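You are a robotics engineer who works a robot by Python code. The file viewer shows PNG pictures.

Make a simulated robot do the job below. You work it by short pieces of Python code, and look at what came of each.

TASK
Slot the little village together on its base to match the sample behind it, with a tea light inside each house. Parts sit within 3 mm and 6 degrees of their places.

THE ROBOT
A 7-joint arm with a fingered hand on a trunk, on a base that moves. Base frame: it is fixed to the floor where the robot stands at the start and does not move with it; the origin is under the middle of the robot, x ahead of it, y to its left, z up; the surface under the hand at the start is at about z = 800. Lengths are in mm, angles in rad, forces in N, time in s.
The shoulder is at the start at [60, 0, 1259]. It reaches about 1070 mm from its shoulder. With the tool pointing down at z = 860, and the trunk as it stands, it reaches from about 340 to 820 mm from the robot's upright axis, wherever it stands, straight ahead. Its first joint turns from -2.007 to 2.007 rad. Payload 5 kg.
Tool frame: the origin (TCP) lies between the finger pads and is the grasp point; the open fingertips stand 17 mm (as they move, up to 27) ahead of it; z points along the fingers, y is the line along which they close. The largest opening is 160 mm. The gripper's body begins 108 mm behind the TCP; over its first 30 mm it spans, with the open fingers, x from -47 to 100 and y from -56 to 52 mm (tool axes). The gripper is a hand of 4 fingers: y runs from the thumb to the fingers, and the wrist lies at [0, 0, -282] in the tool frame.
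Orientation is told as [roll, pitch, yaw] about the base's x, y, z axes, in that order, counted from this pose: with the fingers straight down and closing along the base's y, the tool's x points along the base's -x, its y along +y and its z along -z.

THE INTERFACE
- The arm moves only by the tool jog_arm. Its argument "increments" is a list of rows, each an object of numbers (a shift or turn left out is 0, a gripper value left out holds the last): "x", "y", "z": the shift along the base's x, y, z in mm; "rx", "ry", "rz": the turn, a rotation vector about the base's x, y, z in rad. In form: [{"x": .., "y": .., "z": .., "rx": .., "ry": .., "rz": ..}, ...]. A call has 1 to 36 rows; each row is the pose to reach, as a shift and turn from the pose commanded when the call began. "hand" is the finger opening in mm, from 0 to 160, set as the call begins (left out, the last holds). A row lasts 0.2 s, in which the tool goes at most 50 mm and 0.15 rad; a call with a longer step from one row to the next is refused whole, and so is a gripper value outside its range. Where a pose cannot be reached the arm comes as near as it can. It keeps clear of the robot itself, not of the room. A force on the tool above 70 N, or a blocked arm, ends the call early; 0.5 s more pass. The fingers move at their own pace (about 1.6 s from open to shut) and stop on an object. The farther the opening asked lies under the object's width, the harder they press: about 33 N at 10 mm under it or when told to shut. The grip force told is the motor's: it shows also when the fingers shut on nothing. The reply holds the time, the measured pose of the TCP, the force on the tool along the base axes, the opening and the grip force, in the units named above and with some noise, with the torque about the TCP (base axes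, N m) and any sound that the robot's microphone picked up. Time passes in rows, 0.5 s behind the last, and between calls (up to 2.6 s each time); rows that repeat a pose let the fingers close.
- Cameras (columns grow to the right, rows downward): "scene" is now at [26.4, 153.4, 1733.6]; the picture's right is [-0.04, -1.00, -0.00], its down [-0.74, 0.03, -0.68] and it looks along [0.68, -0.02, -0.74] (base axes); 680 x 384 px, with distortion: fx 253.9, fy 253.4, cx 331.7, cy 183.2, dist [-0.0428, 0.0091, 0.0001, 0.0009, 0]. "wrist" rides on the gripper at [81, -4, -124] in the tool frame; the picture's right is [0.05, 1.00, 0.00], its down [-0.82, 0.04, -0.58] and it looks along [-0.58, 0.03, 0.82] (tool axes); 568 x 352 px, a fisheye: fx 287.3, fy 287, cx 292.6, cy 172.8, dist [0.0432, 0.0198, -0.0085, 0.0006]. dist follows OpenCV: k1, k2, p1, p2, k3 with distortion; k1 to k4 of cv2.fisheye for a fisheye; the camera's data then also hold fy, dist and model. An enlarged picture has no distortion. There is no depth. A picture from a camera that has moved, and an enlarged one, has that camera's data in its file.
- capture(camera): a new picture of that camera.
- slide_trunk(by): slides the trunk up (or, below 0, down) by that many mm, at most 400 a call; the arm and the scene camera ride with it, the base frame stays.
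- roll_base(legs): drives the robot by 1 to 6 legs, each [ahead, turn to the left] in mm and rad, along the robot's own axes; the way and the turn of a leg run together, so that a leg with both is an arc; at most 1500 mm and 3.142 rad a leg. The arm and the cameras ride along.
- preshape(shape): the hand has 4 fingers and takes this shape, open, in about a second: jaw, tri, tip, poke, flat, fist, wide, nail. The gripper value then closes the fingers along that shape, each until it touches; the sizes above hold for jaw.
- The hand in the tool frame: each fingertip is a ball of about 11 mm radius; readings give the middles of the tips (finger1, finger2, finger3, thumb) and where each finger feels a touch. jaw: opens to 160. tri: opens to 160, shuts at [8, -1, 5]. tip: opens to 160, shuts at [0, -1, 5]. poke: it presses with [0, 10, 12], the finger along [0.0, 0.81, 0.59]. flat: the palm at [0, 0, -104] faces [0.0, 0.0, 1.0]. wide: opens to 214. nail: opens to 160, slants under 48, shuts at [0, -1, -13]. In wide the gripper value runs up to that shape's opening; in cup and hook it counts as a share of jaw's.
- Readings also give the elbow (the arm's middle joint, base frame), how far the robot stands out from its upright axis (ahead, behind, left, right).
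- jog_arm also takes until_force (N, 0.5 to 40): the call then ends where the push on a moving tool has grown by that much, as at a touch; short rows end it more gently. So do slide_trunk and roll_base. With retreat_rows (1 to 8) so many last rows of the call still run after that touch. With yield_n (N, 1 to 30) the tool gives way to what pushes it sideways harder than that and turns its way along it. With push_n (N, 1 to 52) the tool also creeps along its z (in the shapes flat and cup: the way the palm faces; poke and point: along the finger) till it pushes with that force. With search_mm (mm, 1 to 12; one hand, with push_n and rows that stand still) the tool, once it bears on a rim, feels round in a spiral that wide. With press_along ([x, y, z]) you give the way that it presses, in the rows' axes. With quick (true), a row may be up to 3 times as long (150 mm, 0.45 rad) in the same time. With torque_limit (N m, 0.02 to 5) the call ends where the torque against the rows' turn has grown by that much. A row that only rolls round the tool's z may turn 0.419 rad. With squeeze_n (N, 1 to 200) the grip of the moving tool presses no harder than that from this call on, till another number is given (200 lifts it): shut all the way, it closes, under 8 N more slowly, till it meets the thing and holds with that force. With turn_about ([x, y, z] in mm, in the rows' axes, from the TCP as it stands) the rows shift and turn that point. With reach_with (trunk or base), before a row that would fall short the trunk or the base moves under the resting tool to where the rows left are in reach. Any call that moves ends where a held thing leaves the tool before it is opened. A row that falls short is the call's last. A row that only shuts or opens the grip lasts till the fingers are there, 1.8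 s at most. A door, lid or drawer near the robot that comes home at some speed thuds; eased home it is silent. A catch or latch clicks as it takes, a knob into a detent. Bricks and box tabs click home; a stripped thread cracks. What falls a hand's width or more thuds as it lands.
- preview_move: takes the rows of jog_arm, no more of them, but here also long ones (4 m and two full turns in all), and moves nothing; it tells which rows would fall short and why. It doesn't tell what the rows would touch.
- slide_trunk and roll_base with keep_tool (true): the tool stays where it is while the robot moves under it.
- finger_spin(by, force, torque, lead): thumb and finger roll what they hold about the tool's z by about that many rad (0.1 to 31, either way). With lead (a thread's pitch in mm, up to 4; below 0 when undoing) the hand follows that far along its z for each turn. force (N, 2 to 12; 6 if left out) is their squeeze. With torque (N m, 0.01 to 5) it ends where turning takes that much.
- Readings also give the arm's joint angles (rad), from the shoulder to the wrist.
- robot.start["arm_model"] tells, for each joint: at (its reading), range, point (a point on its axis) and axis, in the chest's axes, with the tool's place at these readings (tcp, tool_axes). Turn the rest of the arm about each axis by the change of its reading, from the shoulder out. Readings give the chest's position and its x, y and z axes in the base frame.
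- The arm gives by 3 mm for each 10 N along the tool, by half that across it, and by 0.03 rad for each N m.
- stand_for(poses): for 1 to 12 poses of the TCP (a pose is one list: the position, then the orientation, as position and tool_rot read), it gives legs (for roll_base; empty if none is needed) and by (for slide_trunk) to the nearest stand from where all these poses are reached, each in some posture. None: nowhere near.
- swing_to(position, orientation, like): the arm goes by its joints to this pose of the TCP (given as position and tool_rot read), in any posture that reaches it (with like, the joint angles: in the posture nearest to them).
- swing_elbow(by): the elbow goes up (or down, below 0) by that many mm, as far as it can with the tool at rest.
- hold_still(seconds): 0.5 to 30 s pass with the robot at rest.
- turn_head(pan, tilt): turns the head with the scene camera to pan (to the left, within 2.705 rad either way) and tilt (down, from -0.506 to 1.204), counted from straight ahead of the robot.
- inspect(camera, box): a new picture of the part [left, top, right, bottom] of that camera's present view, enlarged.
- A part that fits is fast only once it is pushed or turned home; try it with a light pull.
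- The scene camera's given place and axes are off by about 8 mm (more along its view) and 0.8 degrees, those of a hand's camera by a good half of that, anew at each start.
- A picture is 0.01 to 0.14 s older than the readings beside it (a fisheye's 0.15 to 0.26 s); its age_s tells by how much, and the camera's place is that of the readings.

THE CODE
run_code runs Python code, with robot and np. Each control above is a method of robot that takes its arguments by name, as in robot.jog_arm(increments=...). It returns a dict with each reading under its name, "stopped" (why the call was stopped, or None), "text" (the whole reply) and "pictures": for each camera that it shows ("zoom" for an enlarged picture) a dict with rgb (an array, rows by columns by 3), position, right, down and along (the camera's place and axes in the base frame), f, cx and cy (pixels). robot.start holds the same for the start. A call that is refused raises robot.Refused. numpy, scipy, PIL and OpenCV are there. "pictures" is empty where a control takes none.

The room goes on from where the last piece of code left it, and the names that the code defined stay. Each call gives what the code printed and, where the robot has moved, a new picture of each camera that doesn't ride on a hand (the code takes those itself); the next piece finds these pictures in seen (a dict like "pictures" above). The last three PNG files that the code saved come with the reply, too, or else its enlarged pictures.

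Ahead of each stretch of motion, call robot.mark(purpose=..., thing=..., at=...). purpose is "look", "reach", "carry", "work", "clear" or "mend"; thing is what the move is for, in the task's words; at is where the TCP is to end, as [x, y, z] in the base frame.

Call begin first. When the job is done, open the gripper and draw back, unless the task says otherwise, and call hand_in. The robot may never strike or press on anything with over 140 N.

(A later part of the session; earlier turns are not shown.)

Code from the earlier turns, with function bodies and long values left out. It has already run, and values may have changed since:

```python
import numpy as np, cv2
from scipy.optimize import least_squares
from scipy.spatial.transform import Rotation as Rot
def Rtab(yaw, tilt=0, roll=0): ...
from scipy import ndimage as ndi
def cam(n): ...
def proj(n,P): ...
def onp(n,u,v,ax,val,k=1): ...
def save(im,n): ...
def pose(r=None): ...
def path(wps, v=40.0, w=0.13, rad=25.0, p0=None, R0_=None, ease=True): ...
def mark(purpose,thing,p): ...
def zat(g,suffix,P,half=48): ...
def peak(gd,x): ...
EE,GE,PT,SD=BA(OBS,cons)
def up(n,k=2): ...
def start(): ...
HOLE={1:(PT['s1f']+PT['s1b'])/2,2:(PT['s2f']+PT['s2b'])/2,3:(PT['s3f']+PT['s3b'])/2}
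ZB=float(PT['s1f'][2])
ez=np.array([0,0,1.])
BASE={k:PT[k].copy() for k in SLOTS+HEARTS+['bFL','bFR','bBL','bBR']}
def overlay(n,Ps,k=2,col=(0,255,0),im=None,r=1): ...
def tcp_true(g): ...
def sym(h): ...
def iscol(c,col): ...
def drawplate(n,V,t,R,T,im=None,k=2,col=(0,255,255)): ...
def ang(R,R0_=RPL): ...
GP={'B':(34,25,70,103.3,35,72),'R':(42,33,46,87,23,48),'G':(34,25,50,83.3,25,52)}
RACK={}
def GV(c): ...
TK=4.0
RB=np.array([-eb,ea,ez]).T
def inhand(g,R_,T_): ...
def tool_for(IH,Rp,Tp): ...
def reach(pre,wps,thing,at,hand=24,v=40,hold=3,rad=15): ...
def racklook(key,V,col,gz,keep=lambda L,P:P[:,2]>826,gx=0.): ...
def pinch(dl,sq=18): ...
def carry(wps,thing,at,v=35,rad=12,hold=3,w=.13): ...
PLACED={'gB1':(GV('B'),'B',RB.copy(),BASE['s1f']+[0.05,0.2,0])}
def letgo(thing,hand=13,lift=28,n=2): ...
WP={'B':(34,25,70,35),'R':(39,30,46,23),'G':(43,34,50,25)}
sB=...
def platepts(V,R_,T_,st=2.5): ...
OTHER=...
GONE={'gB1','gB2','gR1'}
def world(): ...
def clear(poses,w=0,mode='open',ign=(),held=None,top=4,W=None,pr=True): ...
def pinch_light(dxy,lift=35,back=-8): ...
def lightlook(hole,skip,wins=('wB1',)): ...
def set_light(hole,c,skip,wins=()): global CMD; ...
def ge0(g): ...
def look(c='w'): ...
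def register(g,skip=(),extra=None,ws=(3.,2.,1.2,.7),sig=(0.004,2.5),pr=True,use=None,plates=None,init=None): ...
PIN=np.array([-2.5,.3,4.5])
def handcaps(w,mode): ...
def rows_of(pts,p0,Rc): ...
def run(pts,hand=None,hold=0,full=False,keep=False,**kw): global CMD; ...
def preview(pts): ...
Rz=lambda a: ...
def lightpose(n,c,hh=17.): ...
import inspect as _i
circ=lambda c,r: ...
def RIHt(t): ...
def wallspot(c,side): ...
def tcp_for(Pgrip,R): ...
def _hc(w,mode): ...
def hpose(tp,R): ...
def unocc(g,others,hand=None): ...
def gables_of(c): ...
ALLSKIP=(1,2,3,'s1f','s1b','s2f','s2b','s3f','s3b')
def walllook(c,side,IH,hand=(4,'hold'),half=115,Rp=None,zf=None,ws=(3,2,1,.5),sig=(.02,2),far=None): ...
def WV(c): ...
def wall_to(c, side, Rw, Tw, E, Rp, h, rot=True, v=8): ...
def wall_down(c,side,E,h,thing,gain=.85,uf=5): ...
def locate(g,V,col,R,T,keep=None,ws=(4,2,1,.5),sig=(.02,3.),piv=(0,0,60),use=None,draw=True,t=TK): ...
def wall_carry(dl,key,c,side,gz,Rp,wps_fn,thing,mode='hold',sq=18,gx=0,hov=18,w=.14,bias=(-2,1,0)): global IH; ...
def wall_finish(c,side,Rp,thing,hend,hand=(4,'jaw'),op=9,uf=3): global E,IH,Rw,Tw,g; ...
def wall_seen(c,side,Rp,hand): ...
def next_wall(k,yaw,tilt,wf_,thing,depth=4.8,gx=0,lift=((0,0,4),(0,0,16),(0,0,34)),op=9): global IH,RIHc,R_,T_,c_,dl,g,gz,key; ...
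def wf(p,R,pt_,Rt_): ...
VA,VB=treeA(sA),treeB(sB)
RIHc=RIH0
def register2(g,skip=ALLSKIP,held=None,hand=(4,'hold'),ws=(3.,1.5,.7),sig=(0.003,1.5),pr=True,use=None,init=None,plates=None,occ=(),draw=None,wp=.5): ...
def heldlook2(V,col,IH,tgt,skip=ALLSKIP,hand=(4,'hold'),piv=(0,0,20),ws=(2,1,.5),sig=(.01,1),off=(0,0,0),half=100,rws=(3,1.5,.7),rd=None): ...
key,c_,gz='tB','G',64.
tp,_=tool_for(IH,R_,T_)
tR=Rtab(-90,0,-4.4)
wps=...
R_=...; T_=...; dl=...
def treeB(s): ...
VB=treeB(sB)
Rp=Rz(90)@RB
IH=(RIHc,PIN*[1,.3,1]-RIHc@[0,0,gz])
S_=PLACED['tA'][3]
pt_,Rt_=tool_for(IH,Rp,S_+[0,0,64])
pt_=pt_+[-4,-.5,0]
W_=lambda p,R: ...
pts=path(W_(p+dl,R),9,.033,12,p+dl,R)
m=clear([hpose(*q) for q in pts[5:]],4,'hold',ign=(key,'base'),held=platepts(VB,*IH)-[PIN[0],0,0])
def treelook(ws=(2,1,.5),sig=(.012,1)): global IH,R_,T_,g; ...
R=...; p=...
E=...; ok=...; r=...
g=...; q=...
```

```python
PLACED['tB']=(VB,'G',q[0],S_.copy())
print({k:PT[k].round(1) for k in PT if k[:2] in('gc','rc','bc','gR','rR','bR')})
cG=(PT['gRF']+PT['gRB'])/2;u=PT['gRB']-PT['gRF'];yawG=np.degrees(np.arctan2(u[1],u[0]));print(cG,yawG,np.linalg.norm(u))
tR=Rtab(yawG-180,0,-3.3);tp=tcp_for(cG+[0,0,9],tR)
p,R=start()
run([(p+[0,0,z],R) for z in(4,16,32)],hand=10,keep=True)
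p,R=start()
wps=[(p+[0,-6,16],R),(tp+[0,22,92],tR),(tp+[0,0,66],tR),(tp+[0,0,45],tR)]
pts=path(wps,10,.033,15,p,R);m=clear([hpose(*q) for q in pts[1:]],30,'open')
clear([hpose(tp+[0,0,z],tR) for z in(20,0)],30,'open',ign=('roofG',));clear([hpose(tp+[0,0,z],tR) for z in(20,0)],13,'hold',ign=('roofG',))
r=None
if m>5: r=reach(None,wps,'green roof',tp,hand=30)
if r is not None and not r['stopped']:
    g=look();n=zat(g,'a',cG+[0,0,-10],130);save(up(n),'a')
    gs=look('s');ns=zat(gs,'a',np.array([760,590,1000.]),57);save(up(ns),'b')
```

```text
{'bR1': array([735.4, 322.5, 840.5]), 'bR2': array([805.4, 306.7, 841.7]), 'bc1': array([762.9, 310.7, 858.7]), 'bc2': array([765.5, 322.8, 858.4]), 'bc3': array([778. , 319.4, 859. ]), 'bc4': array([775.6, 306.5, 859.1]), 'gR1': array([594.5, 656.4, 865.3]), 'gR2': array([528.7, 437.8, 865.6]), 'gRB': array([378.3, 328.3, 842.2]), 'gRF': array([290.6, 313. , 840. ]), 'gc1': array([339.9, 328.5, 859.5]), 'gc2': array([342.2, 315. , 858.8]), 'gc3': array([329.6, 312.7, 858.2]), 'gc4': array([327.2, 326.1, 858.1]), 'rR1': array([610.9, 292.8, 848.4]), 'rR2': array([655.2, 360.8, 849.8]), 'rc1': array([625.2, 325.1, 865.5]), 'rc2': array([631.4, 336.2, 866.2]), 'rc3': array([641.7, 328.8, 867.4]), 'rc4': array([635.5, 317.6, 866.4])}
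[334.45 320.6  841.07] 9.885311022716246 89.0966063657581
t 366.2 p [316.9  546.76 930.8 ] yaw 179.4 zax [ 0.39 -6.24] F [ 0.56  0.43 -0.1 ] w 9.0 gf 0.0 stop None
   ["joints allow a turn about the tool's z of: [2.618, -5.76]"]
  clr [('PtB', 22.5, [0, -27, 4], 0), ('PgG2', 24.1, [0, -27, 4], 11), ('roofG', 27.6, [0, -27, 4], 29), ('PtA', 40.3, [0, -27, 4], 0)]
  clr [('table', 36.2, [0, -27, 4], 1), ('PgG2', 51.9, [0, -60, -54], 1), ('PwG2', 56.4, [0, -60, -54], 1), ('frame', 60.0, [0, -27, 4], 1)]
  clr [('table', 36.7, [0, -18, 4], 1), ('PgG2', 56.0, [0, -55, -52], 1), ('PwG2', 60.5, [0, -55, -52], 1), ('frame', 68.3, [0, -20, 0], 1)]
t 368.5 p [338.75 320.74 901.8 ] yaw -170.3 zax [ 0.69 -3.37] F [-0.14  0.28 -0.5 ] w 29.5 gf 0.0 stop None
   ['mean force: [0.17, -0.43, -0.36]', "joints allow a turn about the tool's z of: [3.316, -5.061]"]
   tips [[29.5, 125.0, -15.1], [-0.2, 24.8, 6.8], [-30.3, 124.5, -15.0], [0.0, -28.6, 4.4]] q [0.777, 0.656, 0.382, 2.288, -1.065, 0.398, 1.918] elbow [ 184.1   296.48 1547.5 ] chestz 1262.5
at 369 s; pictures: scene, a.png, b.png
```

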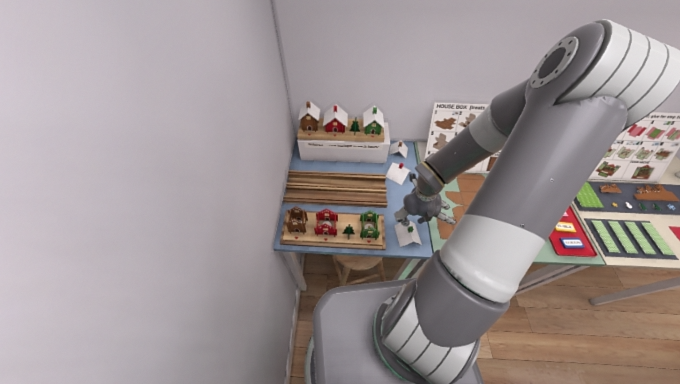

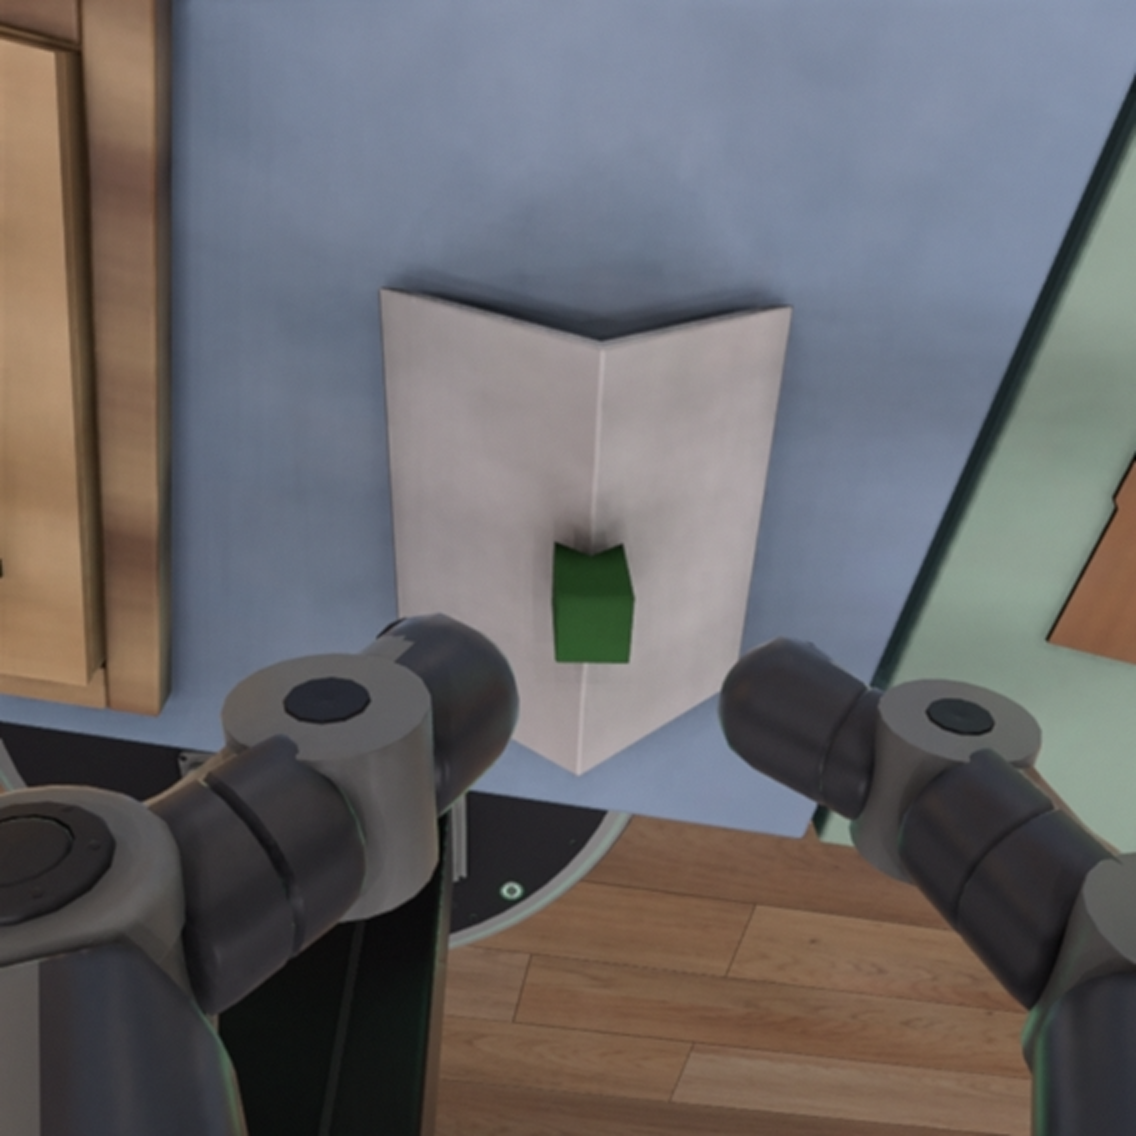

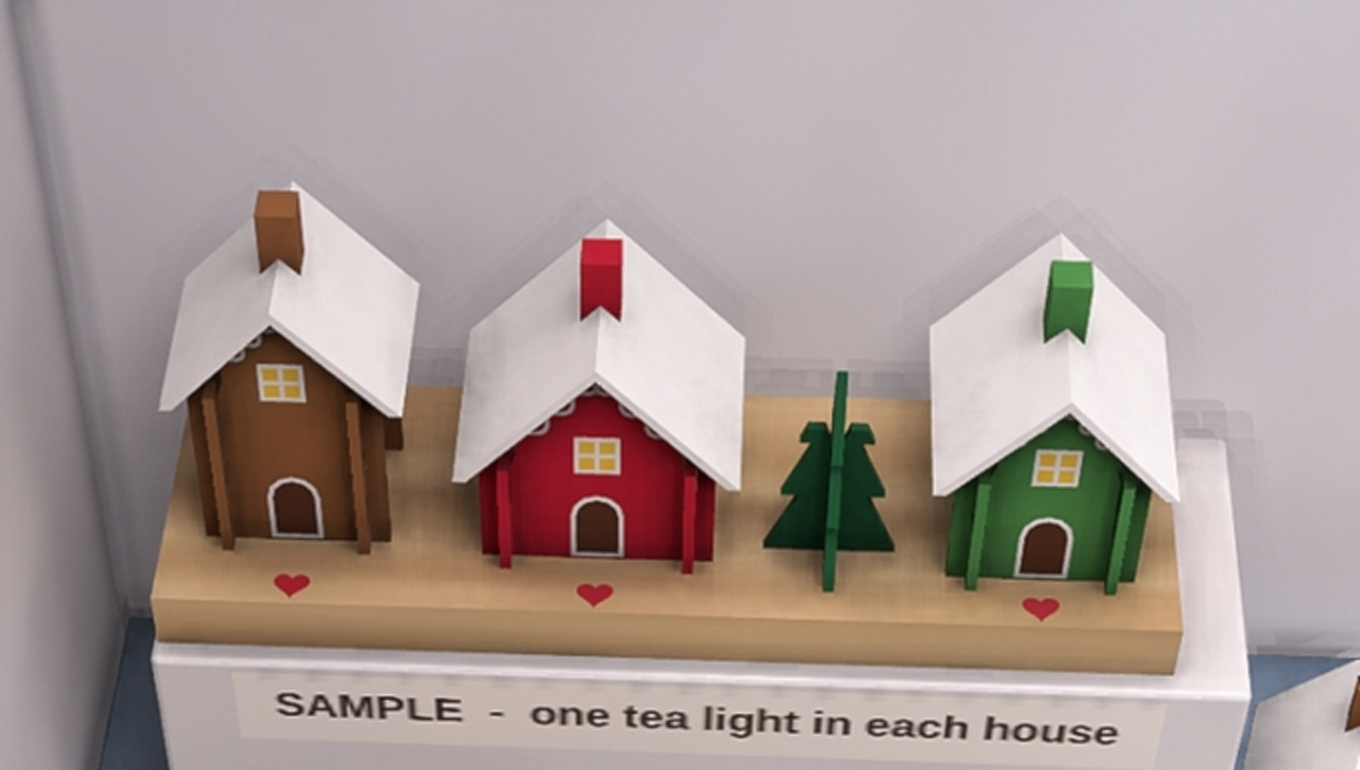

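```python
def roof_edges(d):
    # d: L,hw,t,cs,ch ; origin = middle of the outer ridge. returns list of (p0,p1,kind,inward,n1,n2)
    L,hw,t,cs,ch=d;h=L/2;k=t/2**.5;E=[];s2=2**-.5
    for sy in(-1,1):
        nt=np.array([0,sy*s2,s2])
        E.append(([-h,sy*hw,-hw],[h,sy*hw,-hw],'W',[0,-sy*s2,s2],nt,np.array([0,sy*s2,-s2])))
        for sx in(-1,1):
            ne=np.array([sx,0,0.])
            E.append(([sx*h,0,0],[sx*h,sy*hw,-hw],'W',[-sx,0,0],nt,ne))
            E.append(([sx*h,0,-2*k],[sx*h,sy*(hw-k),-hw-k],'W',nt,ne,-nt))
            E.append(([sx*cs,sy*cs,-cs],[sx*cs,sy*cs,ch],'C',[-sx*s2,-sy*s2,0],ne,np.array([0,sy,0.])))
        E.append(([-cs,sy*cs,ch],[cs,sy*cs,ch],'C',[0,-sy*s2,-s2],ez,np.array([0,sy,0.])))
        E.append(([sy*cs,-cs,ch],[sy*cs,cs,ch],'C',[-sy*s2,0,-s2],ez,np.array([sy,0,0.])))
        for sx in(-1,1): E.append(([sx*cs,0,0],[sx*cs,sy*cs,-cs],'F',[0,0,1],np.array([sx,0,0.]),-np.array([sx,0,0.])))
    return E
def roof_pts(d,I,S):
    E=roof_edges(d);A=np.array([e[0] for e in E],float);B=np.array([e[1] for e in E],float);return A[I]+(B-A)[I]*S[:,None]
def roof_inside(d,Q,m=.3):
    L,hw,t,cs,ch=d;x,y,z=np.abs(Q[...,0]),np.abs(Q[...,1]),Q[...,2]
    return ((x<L/2-m)&(z+y<-m)&(z+y>-t*1.414+m)&(y-z<2*hw-m))|((x<cs-m)&(y<cs-m)&(z<ch-m)&(z+y>-2))
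def roof_meas(n,d,R,T,col,wmm,keep=None,thr=4.):
    E=roof_edges(d);I=[];S=[]
    for i,e in enumerate(E):
        m=int(np.linalg.norm(np.subtract(e[1],e[0]))/(1.5 if e[2]=='W' else .8));I+=[i]*m;S+=list(.06+.88*(np.arange(m)+.5)/m)
    I=np.array(I);S=np.array(S);L=roof_pts(d,I,S);Rc,tc,p=cam(n);cl=R.T@(tc-T);D=cl-L;D/=np.linalg.norm(D,axis=1)[:,None]
    f1=(D*np.array([E[i][4] for i in I])).sum(1);f2=(D*np.array([E[i][5] for i in I])).sum(1);kind=np.array([E[i][2] for i in I])
    vis=((f1>0)!=(f2>0))&np.where(kind=='F',f1>0,True)
    vis&=~roof_inside(d,L[:,None]+np.arange(1,90,.8)[None,:,None]*D[:,None]).any(1);P=L@R.T+T
    if keep is not None: vis&=keep(L,P)
    uv=proj(n,P);tg=proj(n,roof_pts(d,I,S+.005)@R.T+T)-uv;tg/=np.linalg.norm(tg,axis=1)[:,None];nn=np.c_[-tg[:,1],tg[:,0]]
    ins=proj(n,(L+.3*np.array([E[i][3] for i in I],float))@R.T+T)-uv;nn*=-np.sign((ins*nn).sum(1))[:,None]
    ppm=p['f']/np.linalg.norm(P-tc,axis=1);Hh,Wd=p['rgb'].shape[:2];vis&=(uv.min(1)>12)&(uv[:,0]<Wd-12)&(uv[:,1]<Hh-12);img=p['rgb'].astype(np.float32);M=[]
    for i in np.nonzero(vis)[0]:
        w=max(wmm*ppm[i],1.5);s=np.arange(-w-6,w+6,.25);g_=(uv[i]+s[:,None,None]*nn[i]+np.array([-1.5,0,1.5])[None,:,None]*tg[i]).astype(np.float32)
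        pr=ndi.gaussian_filter1d(cv2.remap(img,g_[...,0],g_[...,1],cv2.INTER_CUBIC,borderMode=cv2.BORDER_REPLICATE).mean(1),2,axis=0)
        gm=np.linalg.norm(np.gradient(pr,axis=0),axis=1)*4;k=12
        ic=iscol(pr,col) if kind[i]!='W' else (pr[:,0]>70)&(pr[:,2]>.85*pr[:,0])&(pr[:,2]<1.14*pr[:,0])&(pr[:,1]>.85*pr[:,0])&(pr[:,1]<1.06*pr[:,0])
        c=[j for j in range(k,len(s)-k) if abs(s[j])<=w and gm[j]>=gm[j-1] and gm[j]>gm[j+1] and gm[j]>thr and ic[j-k]]
        if not c: continue
        j=max(c,key=lambda j:np.sqrt(gm[j])*np.exp(-.5*(s[j]/w)**2));e=peak(gm[j-6:j+7],s[j-6:j+7])[0];M.append((i,uv[i]+e*nn[i],nn[i]))
    if not M: return None
    ii=np.array([m[0] for m in M]);return n,I[ii],S[ii],np.array([m[1] for m in M]),np.array([m[2] for m in M])
def rooffit(use,d,R,T,col,dsig=(.01,)*5,sig=(.03,.03,.03,3,3,3),ws=(4,2,1,.6),keep=None,piv=(0,0,0),ontable=False,pr=True,draw='a'):
    d0=np.array(d,float);x=np.zeros(11);piv=np.array(piv,float)
    def ps(x): Rn=R@Rot.from_rotvec(x[5:8]).as_matrix();return d0+x[:5],Rn,T+R@(x[8:]+piv)-Rn@piv
    for w in ws:
        MM=[m for m in(roof_meas(n,*ps(x),col,w,keep(n) if keep else None) for n in use) if m is not None]
        def res(x,raw=False):
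            dd,Rn,Tn=ps(x);out=[]
            for n,I,S,uv,nn in MM:
                r=((proj(n,roof_pts(dd,I,S)@Rn.T+Tn)-uv)*nn).sum(1)/(.5*max(1,w*1.5));out.append(np.sign(r)*np.sqrt(np.log1p(r**2)))
            if raw: return np.concatenate(out)
            if ontable: out.append([(Tn[2]-dd[1]-dd[2]/2**.5-799.8)/ontable])
            return np.concatenate(out+[x[:5]/np.array(dsig),x[5:]/np.array(sig)])
        s=least_squares(res,x,x_scale=[1]*5+[.02]*3+[1]*3,max_nfev=30);x=s.x
    rr=np.abs(res(x,True));sd=np.sqrt(np.diag(np.linalg.inv(s.jac.T@s.jac)));dd,Rn,Tn=ps(x)
    if pr: print('roof n',len(rr),'inl',int((rr<1).sum()),'d',dd,'T',Tn,'rot',Rot.from_matrix(Rn).as_euler('xyz',degrees=True),'sd',sd[8:])
    if draw:
        n=use[0];E=roof_edges(dd);I=np.repeat(np.arange(len(E)),25);S=np.tile(np.linspace(0,1,25),len(E));im=overlay(n,roof_pts(dd,I,S)@Rn.T+Tn,col=(255,0,0))
        for m in MM:
            if m[0]==n: im=overlay(n,roof_pts(dd,m[1],m[2])@Rn.T+Tn,im=im,col=(0,255,255))
        save(im,draw)
    return dd,Rn,Tn
zat(g,'b',cG,55);zat(g,'c',np.array([350,440,830.]),100);register2(g,hand=(30,'open'),use=[g+'_c',g+'_a'])
ns=zat(gs,'r',cG+[0,0,-10],28);zat(gs,'h',HOLE[3],57);zat(gs,'i',HOLE[1],57);register2(gs,use=[gs+'_h',gs+'_i'])
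def kw(hand): return lambda n:(unocc(n.split('_')[0],None,hand) if n[0]=='w' else None)
dG,RG,TG=rooffit([g+'_a',g+'_b',ns],(90,39,3,6.5,18),Rz(yawG),cG,'G',dsig=(2,2,1,.5,1),sig=(.003,.003,.03,3,3,3),keep=kw((30,'open')),ontable=.3)
rooffit([ns],dG,RG,TG,'G',sig=(.003,.003,.03,1,1,.1),ws=(1,.6),draw='b');print(tcp_true(g)[0]-pose()[0])
```

```text
w128 n 180 inl 180 pl 551 526 hearts 0 rot [-0.02 -0.06  0.09] tr [ 5.03  3.32 -1.06] sd [0.15 0.18 0.14]
s229 n 361 inl 361 pl 2590 2024 hearts 4 rot [ 0.05 -0.01  0.01] tr [ 0.16 -0.82 -0.59] sd [0.49 0.57 0.15]
roof n 962 inl 780 d [90.35 42.24  2.85  6.89 17.68] T [334.45 320.42 840.48] rot [-0.06  0.19  9.53] sd [0.01 0.01 0.03]
roof n 368 inl 344 d [90.35 42.21  2.85  6.86 17.68] T [334.53 320.51 840.25] rot [-0.04  0.24  9.49] sd [0.04 0.04 0.1 ]
[ 4.81 -0.04 -0.38]
at 369 s; pictures: a.png, b.png
```

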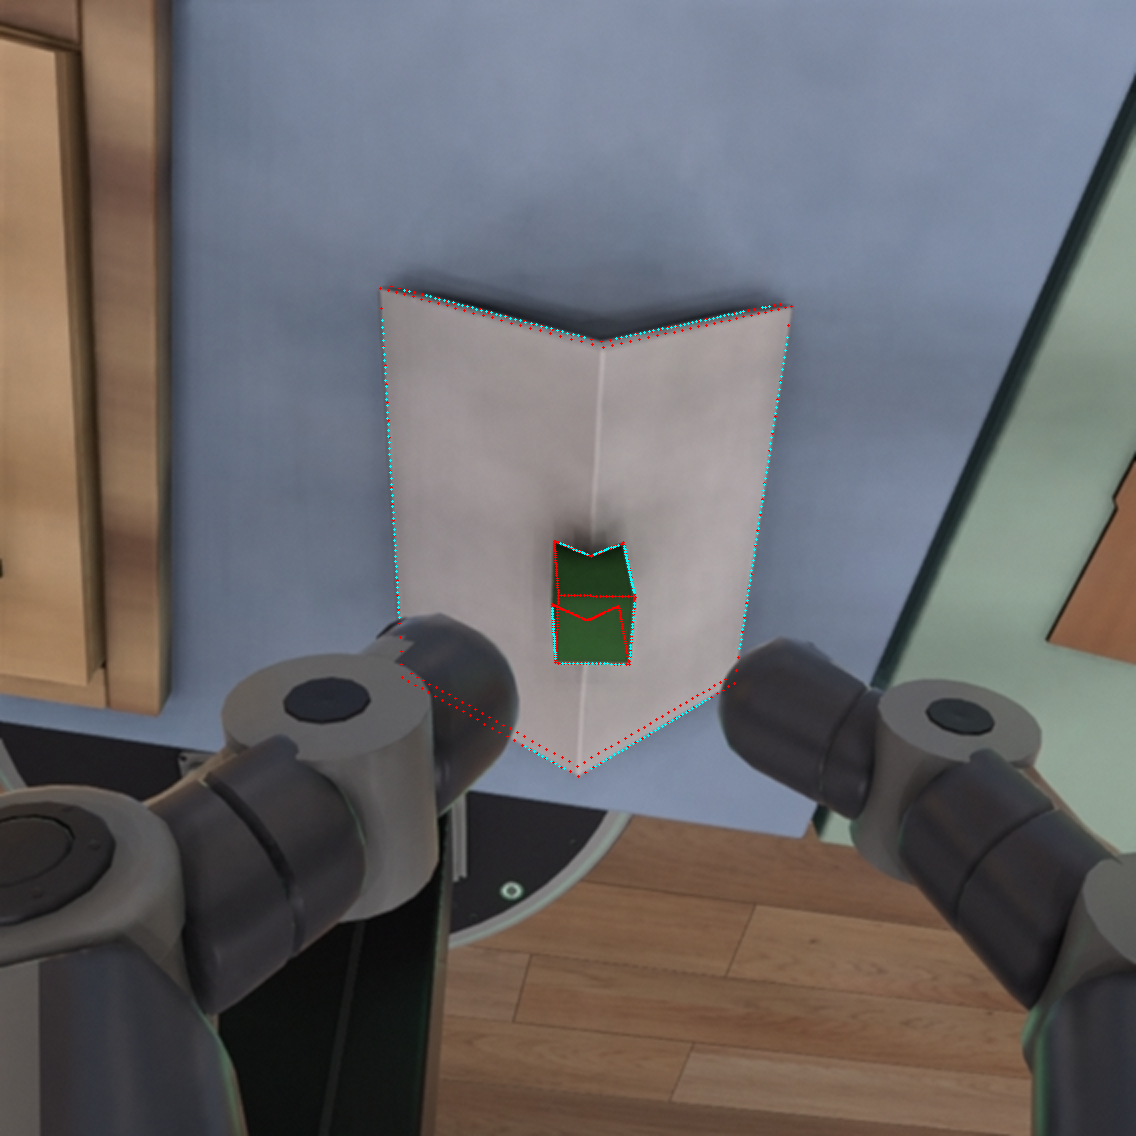

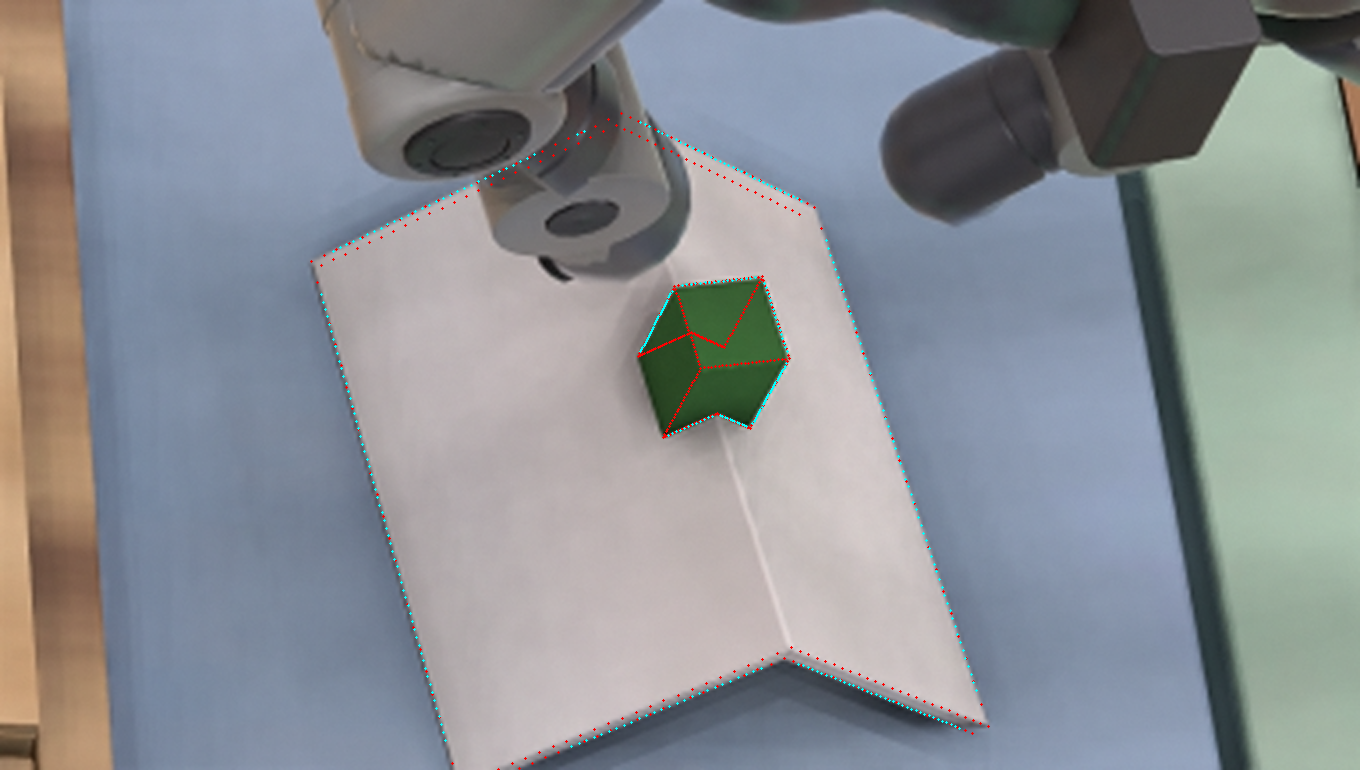

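```python
def roof_edges(d):
    # d: L,hw,t,cs,ch,slope(deg)
    L,hw,t,cs,ch,al=d;h=L/2;E=[];sa,ca=np.sin(np.radians(al)),np.cos(np.radians(al));m=sa/ca;s2=2**-.5
    for sy in(-1,1):
        nt=np.array([0,sy*sa,ca]);dn=np.array([0,sy*ca,-sa])
        E.append(([-h,sy*hw,-hw*m],[h,sy*hw,-hw*m],'W',-dn,nt,dn))
        E.append(([-h,sy*(hw-t*sa),-hw*m-t*ca],[h,sy*(hw-t*sa),-hw*m-t*ca],'W',nt,dn,-nt))
        for sx in(-1,1):
            ne=np.array([sx,0,0.])
            E.append(([sx*h,0,0],[sx*h,sy*hw,-hw*m],'W',[-sx,0,0],nt,ne))
            E.append(([sx*h,0,-t/ca],[sx*h,sy*(hw-t*sa),-hw*m-t*ca],'W',nt,ne,-nt))
            E.append(([sx*cs,sy*cs,-cs*m],[sx*cs,sy*cs,ch],'C',[-sx*s2,-sy*s2,0],ne,np.array([0,sy,0.])))
        E.append(([-cs,sy*cs,ch],[cs,sy*cs,ch],'C',[0,-sy*s2,-s2],ez,np.array([0,sy,0.])))
        E.append(([sy*cs,-cs,ch],[sy*cs,cs,ch],'C',[-sy*s2,0,-s2],ez,np.array([sy,0,0.])))
        for sx in(-1,1): E.append(([sx*cs,0,0],[sx*cs,sy*cs,-cs*m],'F',[0,0,1],np.array([sx,0,0.]),-np.array([sx,0,0.])))
    return E
def roof_inside(d,Q,m=.3):
    L,hw,t,cs,ch,al=d;k=np.tan(np.radians(al));x,y,z=np.abs(Q[...,0]),np.abs(Q[...,1]),Q[...,2]
    return ((x<L/2-m)&(z+k*y<-m)&(z+k*y>-t*1.38+m)&(y<hw-t*.7))|((x<cs-m)&(y<cs-m)&(z<ch-m)&(z+k*y>-2))
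s_=_i.getsource(rooffit)
for a_,b_ in[('x=np.zeros(11)','x=np.zeros(12)'),('x[5:8]','x[6:9]'),('d0+x[:5]','d0+x[:6]'),('x[8:]','x[9:]'),('x[:5]/np','x[:6]/np'),('x[5:]/np','x[6:]/np'),('[1]*5+','[1]*6+'),('(.01,)*5','(.01,)*6'),('sd[8:]','sd[9:]'),('dd[1]-dd[2]/2**.5','dd[1]*np.tan(np.radians(dd[5]))-dd[2]*np.cos(np.radians(dd[5]))')]:
    assert a_ in s_,a_;s_=s_.replace(a_,b_)
SRC_rooffit=s_;exec(s_)
dG,RG,TG=rooffit([g+'_a',g+'_b',ns],(90,41.5,3,7,18,43),Rz(9.5),TG,'G',dsig=(2,2,1,.5,1,3),sig=(.003,.003,.03,3,3,3),keep=kw((30,'open')),ontable=2,draw=None)
print('eave bottom',TG[2]-dG[1]*np.tan(np.radians(dG[5]))-dG[2]*np.cos(np.radians(dG[5])))
print({k:PT[k].round(1) for k in PT if PT[k][0]>690 and PT[k][2]>900})
```

```text
roof n 959 inl 790 d [90.29 42.27  2.99  6.89 17.69 44.98] T [334.46 320.42 840.49] rot [-0.08  0.2   9.54] sd [0.01 0.01 0.05]
eave bottom 796.1383873760586
{'boxT': array([691.8, 382.3, 927.3])}
at 369 s; pictures: none, as the robot has not moved
```

```python
n=gs+'_a';z0=949.
RD={'G':np.array([90.2,42.2,3,6.95,17.7,45]),'R':np.array([82.2,50.2,3,6.95,17.7,45]),'B':np.array([72.2,42.2,3,6.95,17.7,45])}
im=None
for c,(l,r_) in {'G':((948,578),(1135,581)),'R':((483,553),(713,560)),'B':((206,536),(391,542))}.items():
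    A,B_=onp(n,*l,2,z0,2),onp(n,*r_,2,z0,2);yaw=np.degrees(np.arctan2(B_[0]-A[0],A[1]-B_[1]));T0=(A+B_)/2+[2,0,0];print(c,T0,np.linalg.norm(A-B_),yaw)
    n2=zat(gs,'s'+c,T0+[20,0,55],22)
    Rg,Tg=locate(gs,GV(c),c,RB,T0,keep=lambda L,P:(L[:,2]>-.1)&(L[:,2]<40)&((np.abs(L[:,0])>GP[c][1]+4)|(np.abs(L[:,0])<GP[c][1]-5)&(np.abs(L[:,0])>13.5)),draw=False,ws=(2,1,.6),sig=(.001,.001,.02,2,2,.02),piv=(0,0,0),use=[n2])
    Tr=Tg+[WP[c][1],0,GP[c][0]+GP[c][2]+4.24]
    d_,Rr,Tn=rooffit([n2],RD[c],np.eye(3),Tr,c,dsig=(.5,.5,.01,.01,.01,.01),sig=(.002,.002,.02,4,3,.02),ws=(4,2,1),draw='abc'['GRB'.index(c)]);print('   offset',Tn-Tr,ang(Rg))
```

```text
G [726.34 458.22 949.  ] 67.15719355420225 1.1345362972013595
n 43 inl 37 shape [4.] sd [0.05]
roof n 340 inl 340 d [90.58 42.55  3.    6.94 17.7  45.  ] T [ 760.67  458.56 1037.24] rot [-0.02  0.07 -0.13] sd [0.06 0.02 0.02]
   offset [ 0.48 -0.13 -0.  ] [ 0.01 -0.   -0.25]
R [731.46 618.67 949.  ] 83.83635661558868 -0.06565518511704635
n 40 inl 39 shape [4.] sd [0.05]
roof n 366 inl 366 d [82.59 50.56  3.    6.95 17.7  45.  ] T [ 761.02  618.65 1041.24] rot [-0.01  0.1  -0.08] sd [0.06 0.02 0.02]
   offset [1.1 0.  0. ] [-0.02 -0.   -0.13]
B [736.01 728.79 949.  ] 68.22361147366635 -0.24003949101172267
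n 37 inl 34 shape [4.] sd [0.05]
roof n 286 inl 286 d [72.6  42.54  3.    6.95 17.7  45.  ] T [ 761.33  728.69 1057.24] rot [ 0.04  0.09 -0.04] sd [0.06 0.03 0.02]
   offset [0.8  0.03 0.  ] [0.   0.   0.11]
at 369 s; pictures: a.png, b.png, c.png
```

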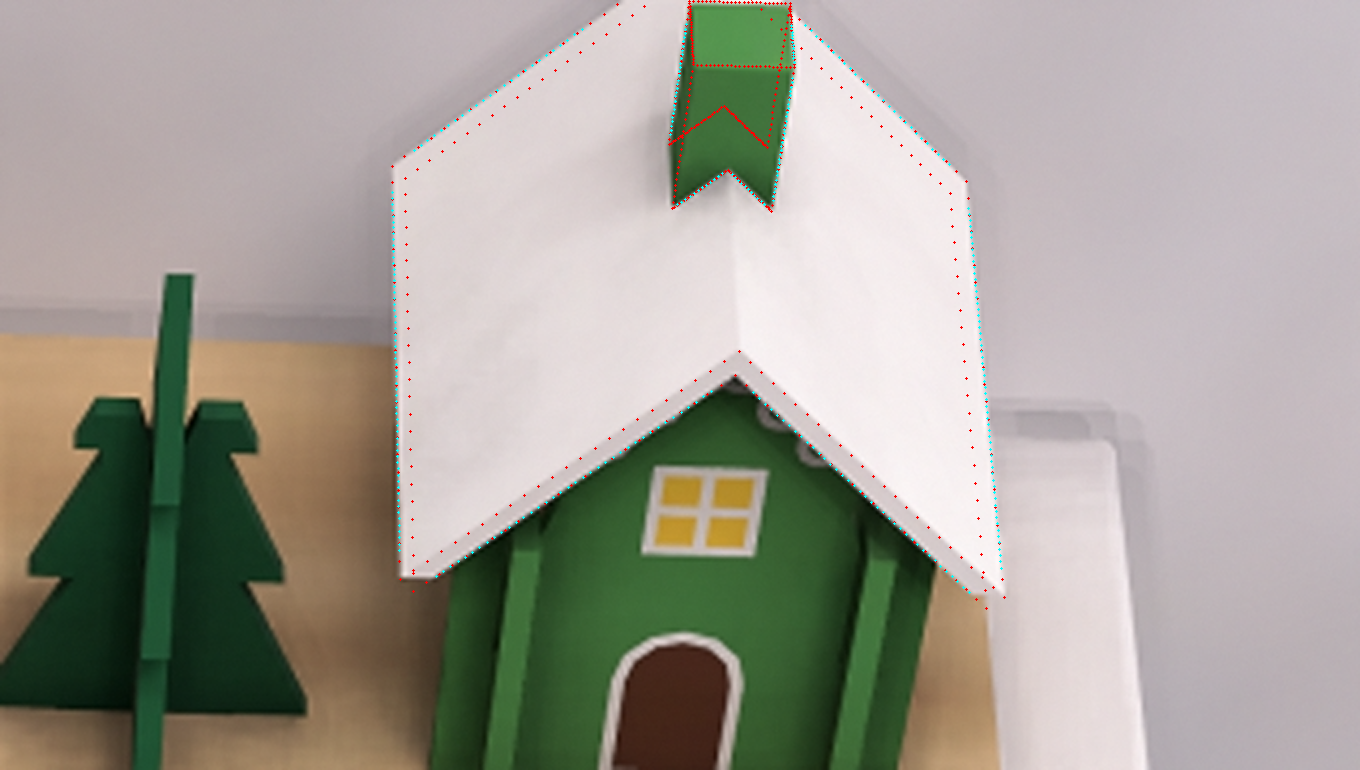

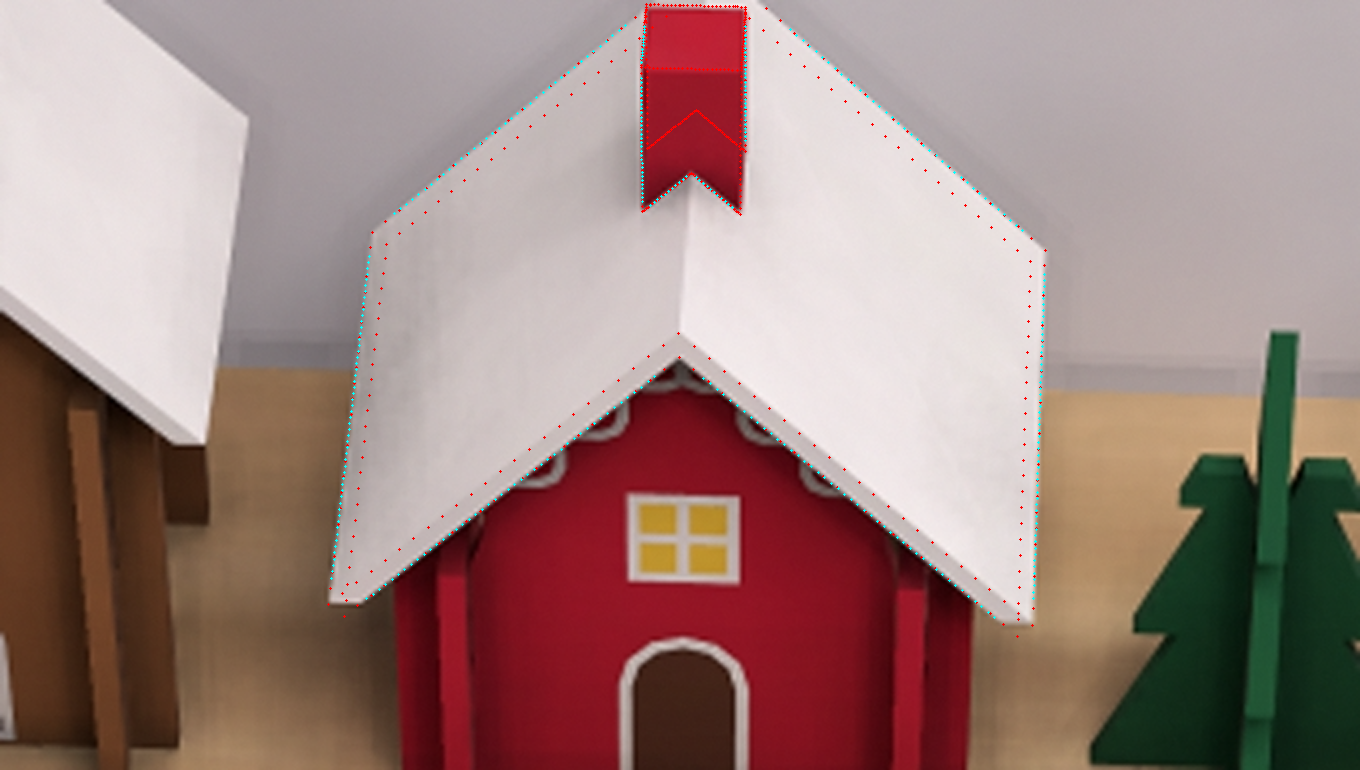

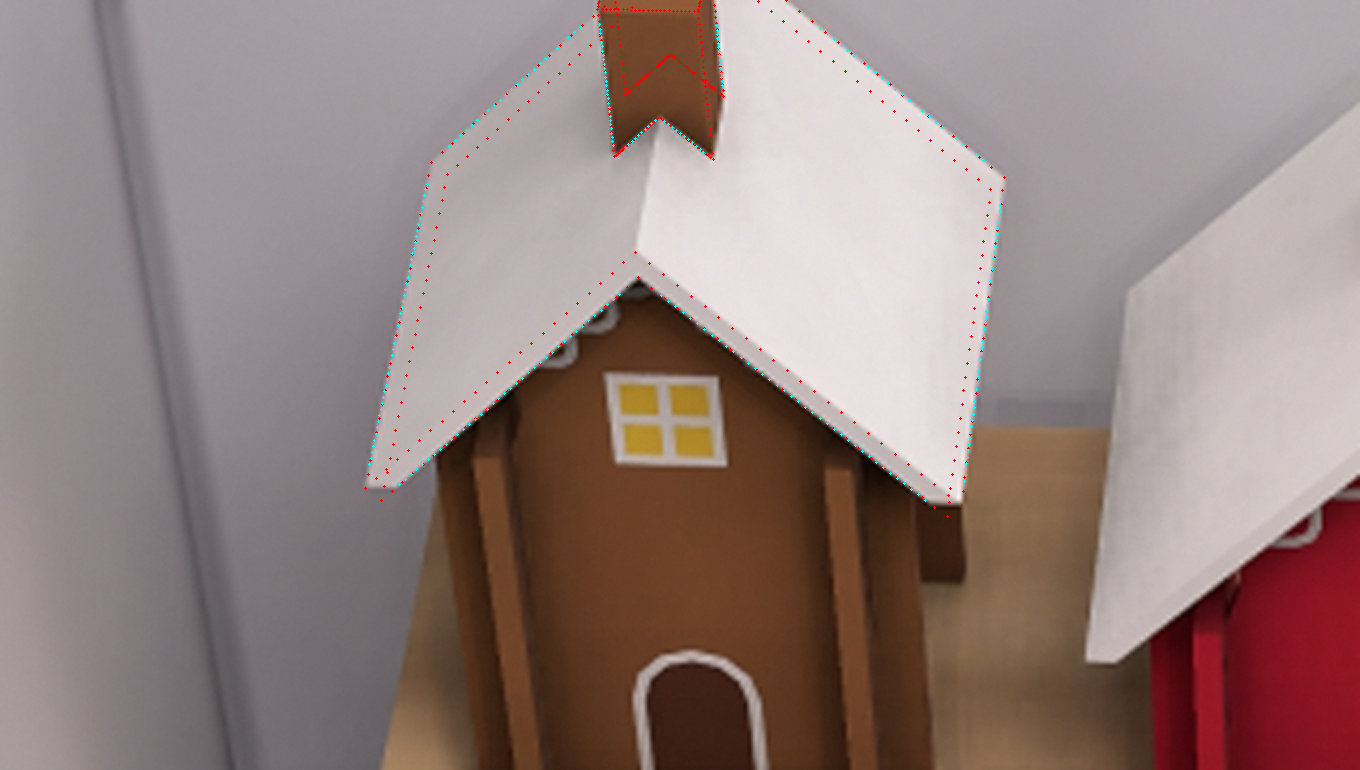

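```python
s_=_i.getsource(roof_edges)
s_=s_.replace("        E.append(([-h,sy*(hw-t*sa),-hw*m-t*ca],[h,sy*(hw-t*sa),-hw*m-t*ca],'W',nt,dn,-nt))\n","").replace("[sx*h,sy*(hw-t*sa),-hw*m-t*ca]","[sx*h,sy*(hw-t/sa),-hw*m]").replace("'W',-dn,nt,dn))","'W',-dn,nt,-ez))");exec(s_)
def roof_cloud(d,R,T,st=2.5):
    L,hw=d[:2];o=[[x,y,-abs(y)-k] for x in np.linspace(-L/2,L/2,int(L/st)) for y in np.linspace(-hw,hw,int(2*hw/st)|1) for k in(0,4.2) if abs(y)+k<=hw]
    o+=[[x,y,z] for x in(-7,0,7) for y in(-7,0,7) for z in np.arange(0,18.1,3)];return np.array(o)@R.T+T
def roofspot(c):
    ks=gables_of(c);C=sum(PLACED[k][3] for k in ks)/2;return C*[1,1,0]+[0,0,ZB+GP[c][0]+GP[c][2]+4.24]
def roof_occ(c,R,T):
    def f(g,Q):
        tc=cam(g)[1];Lq=(Q-T)@R;D=R.T@(tc-T)-Lq;D/=np.linalg.norm(D,axis=1)[:,None];X=Lq[:,None]+np.arange(0,260,2.)[None,:,None]*D[:,None];d=RD[c]
        x,y,z=np.abs(X[...,0]),np.abs(X[...,1]),X[...,2]
        return ~(((x<d[0]/2+2.5)&(y<d[1]+2.5)&(z+y<3)&(z+y>-7))|((x<9.5)&(y<9.5)&(z<20)&(z>-8))).any(1)
    return f
ROOFS={}
def rooflook(c,IHr,hand=(14,'hold'),ws=(3,1.5,.8),sig=(.02,.02,.02,2,2,2),rd=None):
    g=look();p,R=pose();d=R[:,0]*[1,1,0];Tq=p+R@IHr[1];n=zat(g,'a',Tq+[0,0,-15]+d*8,140);zat(g,'b',Tq+d*(RD[c][0]/2-5)+[0,0,-20],85);zat(g,'c',Tq+d*60+[0,0,-60],170)
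    zat(g,'d',Tq+R[:,1]*[1,1,0]*-105+[0,0,-50],110);zat(g,'e',Tq+R[:,1]*[1,1,0]*105+[0,0,-50],110)
    pt,Rt=tcp_true(g);occ=[roof_occ(c,Rt@IHr[0],pt+Rt@IHr[1])]+[roof_occ(k,*v) for k,v in ROOFS.items() if k!=c]
    register2(g,skip=ALLSKIP+('tr',),hand=hand,occ=occ,use=[g+'_c',g+'_d',g+'_e',g+'_b'],draw=rd,ws=(4,2,1,.7));pt,Rt=tcp_true(g)
    _,Rr,Tr=rooffit([g+'_a',g+'_b'],RD[c],Rt@IHr[0],pt+Rt@IHr[1],c,sig=sig,ws=ws,keep=kw(hand),piv=(0,0,9))
    print('  roof off',Tr-roofspot(c),'ang',roofang(Rr));return g,Rr,Tr
def roofang(R): return np.degrees(Rot.from_matrix(R@(np.eye(3) if R[0,0]>0 else Rz(180))).as_rotvec())
RD['G'][:2]=(90.25,42.22)
c='G';pt,Rt=tcp_true(g);dl=TG+[0,0,9]-(pt+Rt@PIN);print('move',dl)
IHr=(Rt.T@RG,Rt.T@(TG-(pt+dl)));pt_,Rt_=tool_for(IHr,np.eye(3),roofspot(c)+[0,0,11]);pt_=pt_+[-4.5,0,0]
W_=lambda p,R:[(p+[0,0,30],R),(p+[0,22,112],R),(pt_+[0,-50,46],Rt_),(pt_+[0,0,42],Rt_),(pt_+[0,0,18],Rt_),(pt_,Rt_)]
p,R=start();pts=path(W_(p+dl,R),9,.033,12,p+dl,R);m=clear([hpose(q[0]+[4.5,0,0],q[1]) for q in pts[2:]],14,'hold',ign=('roofG','table'),held=roof_cloud(RD[c],*IHr)-[PIN[0],0,0])
if m>3 and pinch(dl):
    p,R=start();r=carry(W_(p,R),'green roof',pt_-[0,0,11],v=30);OTHER.pop('roofG')
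    g,Rr,Tr=rooflook(c,IHr,ws=(5,3,1.5,.8),sig=(.05,.03,.03,2,2,2),rd='b');IHr=inhand(g,Rr,Tr)
```

```text
move [ -6.74   0.72 -47.45]
  clr [('PgG2', 7.6, 'held', 32), ('PgG1', 7.8, 'held', 32), ('PwG1', 12.5, 'held', 32), ('PwG2', 13.0, 'held', 32)]
t 371.1 p [332.75 319.63 854.2 ] yaw -170.3 zax [ 0.69 -3.37] F [ 0.57 -0.42  0.3 ] w 29.5 gf 0.0 stop None
   ["joints allow a turn about the tool's z of: [3.316, -5.236]"]
t 372.8 p [332.39 319.84 854.4 ] yaw -170.3 zax [ 0.69 -3.37] F [ 0.14 -0.14  0.4 ] w 9.2 gf 17.5 stop None
   ['mean force: [0.02, 0.03, 0.22]', 'touch: [-, [-0.1, 5.9, 5.9], -, [0.0, -8.7, 3.7]]', "joints allow a turn about the tool's z of: [3.316, -5.236]"]
['touch: [-, [-0.1, 5.9, 5.9], -, [0.0, -8.7, 3.7]]']
t 375.8 p [340.04 472.29 932.7 ] yaw -179.2 zax [ 0.39 -3.26] F [-0.    0.28  0.5 ] w 9.2 gf 18.2 stop None
   ['mean force: [-0.08, 0.21, -0.34]', 'touch: [-, [-0.2, 5.4, 5.6], -, [-0.5, -7.3, 4.0]]', "joints allow a turn about the tool's z of: [2.793, -5.411]"]
   tips [[30.2, 97.8, 4.5], [0.1, 13.5, 6.1], [-30.6, 97.4, 3.8], [0.2, -18.5, 3.6]] q [0.456, 0.578, 0.469, 2.325, -0.958, 0.487, 2.33] elbow [ 196.71  382.65 1568.5 ] chestz 1262.4
w130 n 270 inl 270 pl 1269 1091 hearts 0 rot [-0.13  0.03  0.01] tr [5.56 1.55 1.56] sd [0.14 0.18 0.1 ]
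roof n 512 inl 471 d [90.25 42.23  3.    6.94 17.7  45.  ] T [341.02 473.72 920.18] rot [0.31 0.03 0.59] sd [0.03 0.02 0.05]
  roof off [-0.01  1.71 11.46] ang [0.31 0.03 0.59]
at 376 s; pictures: scene, b.png, a.png
```

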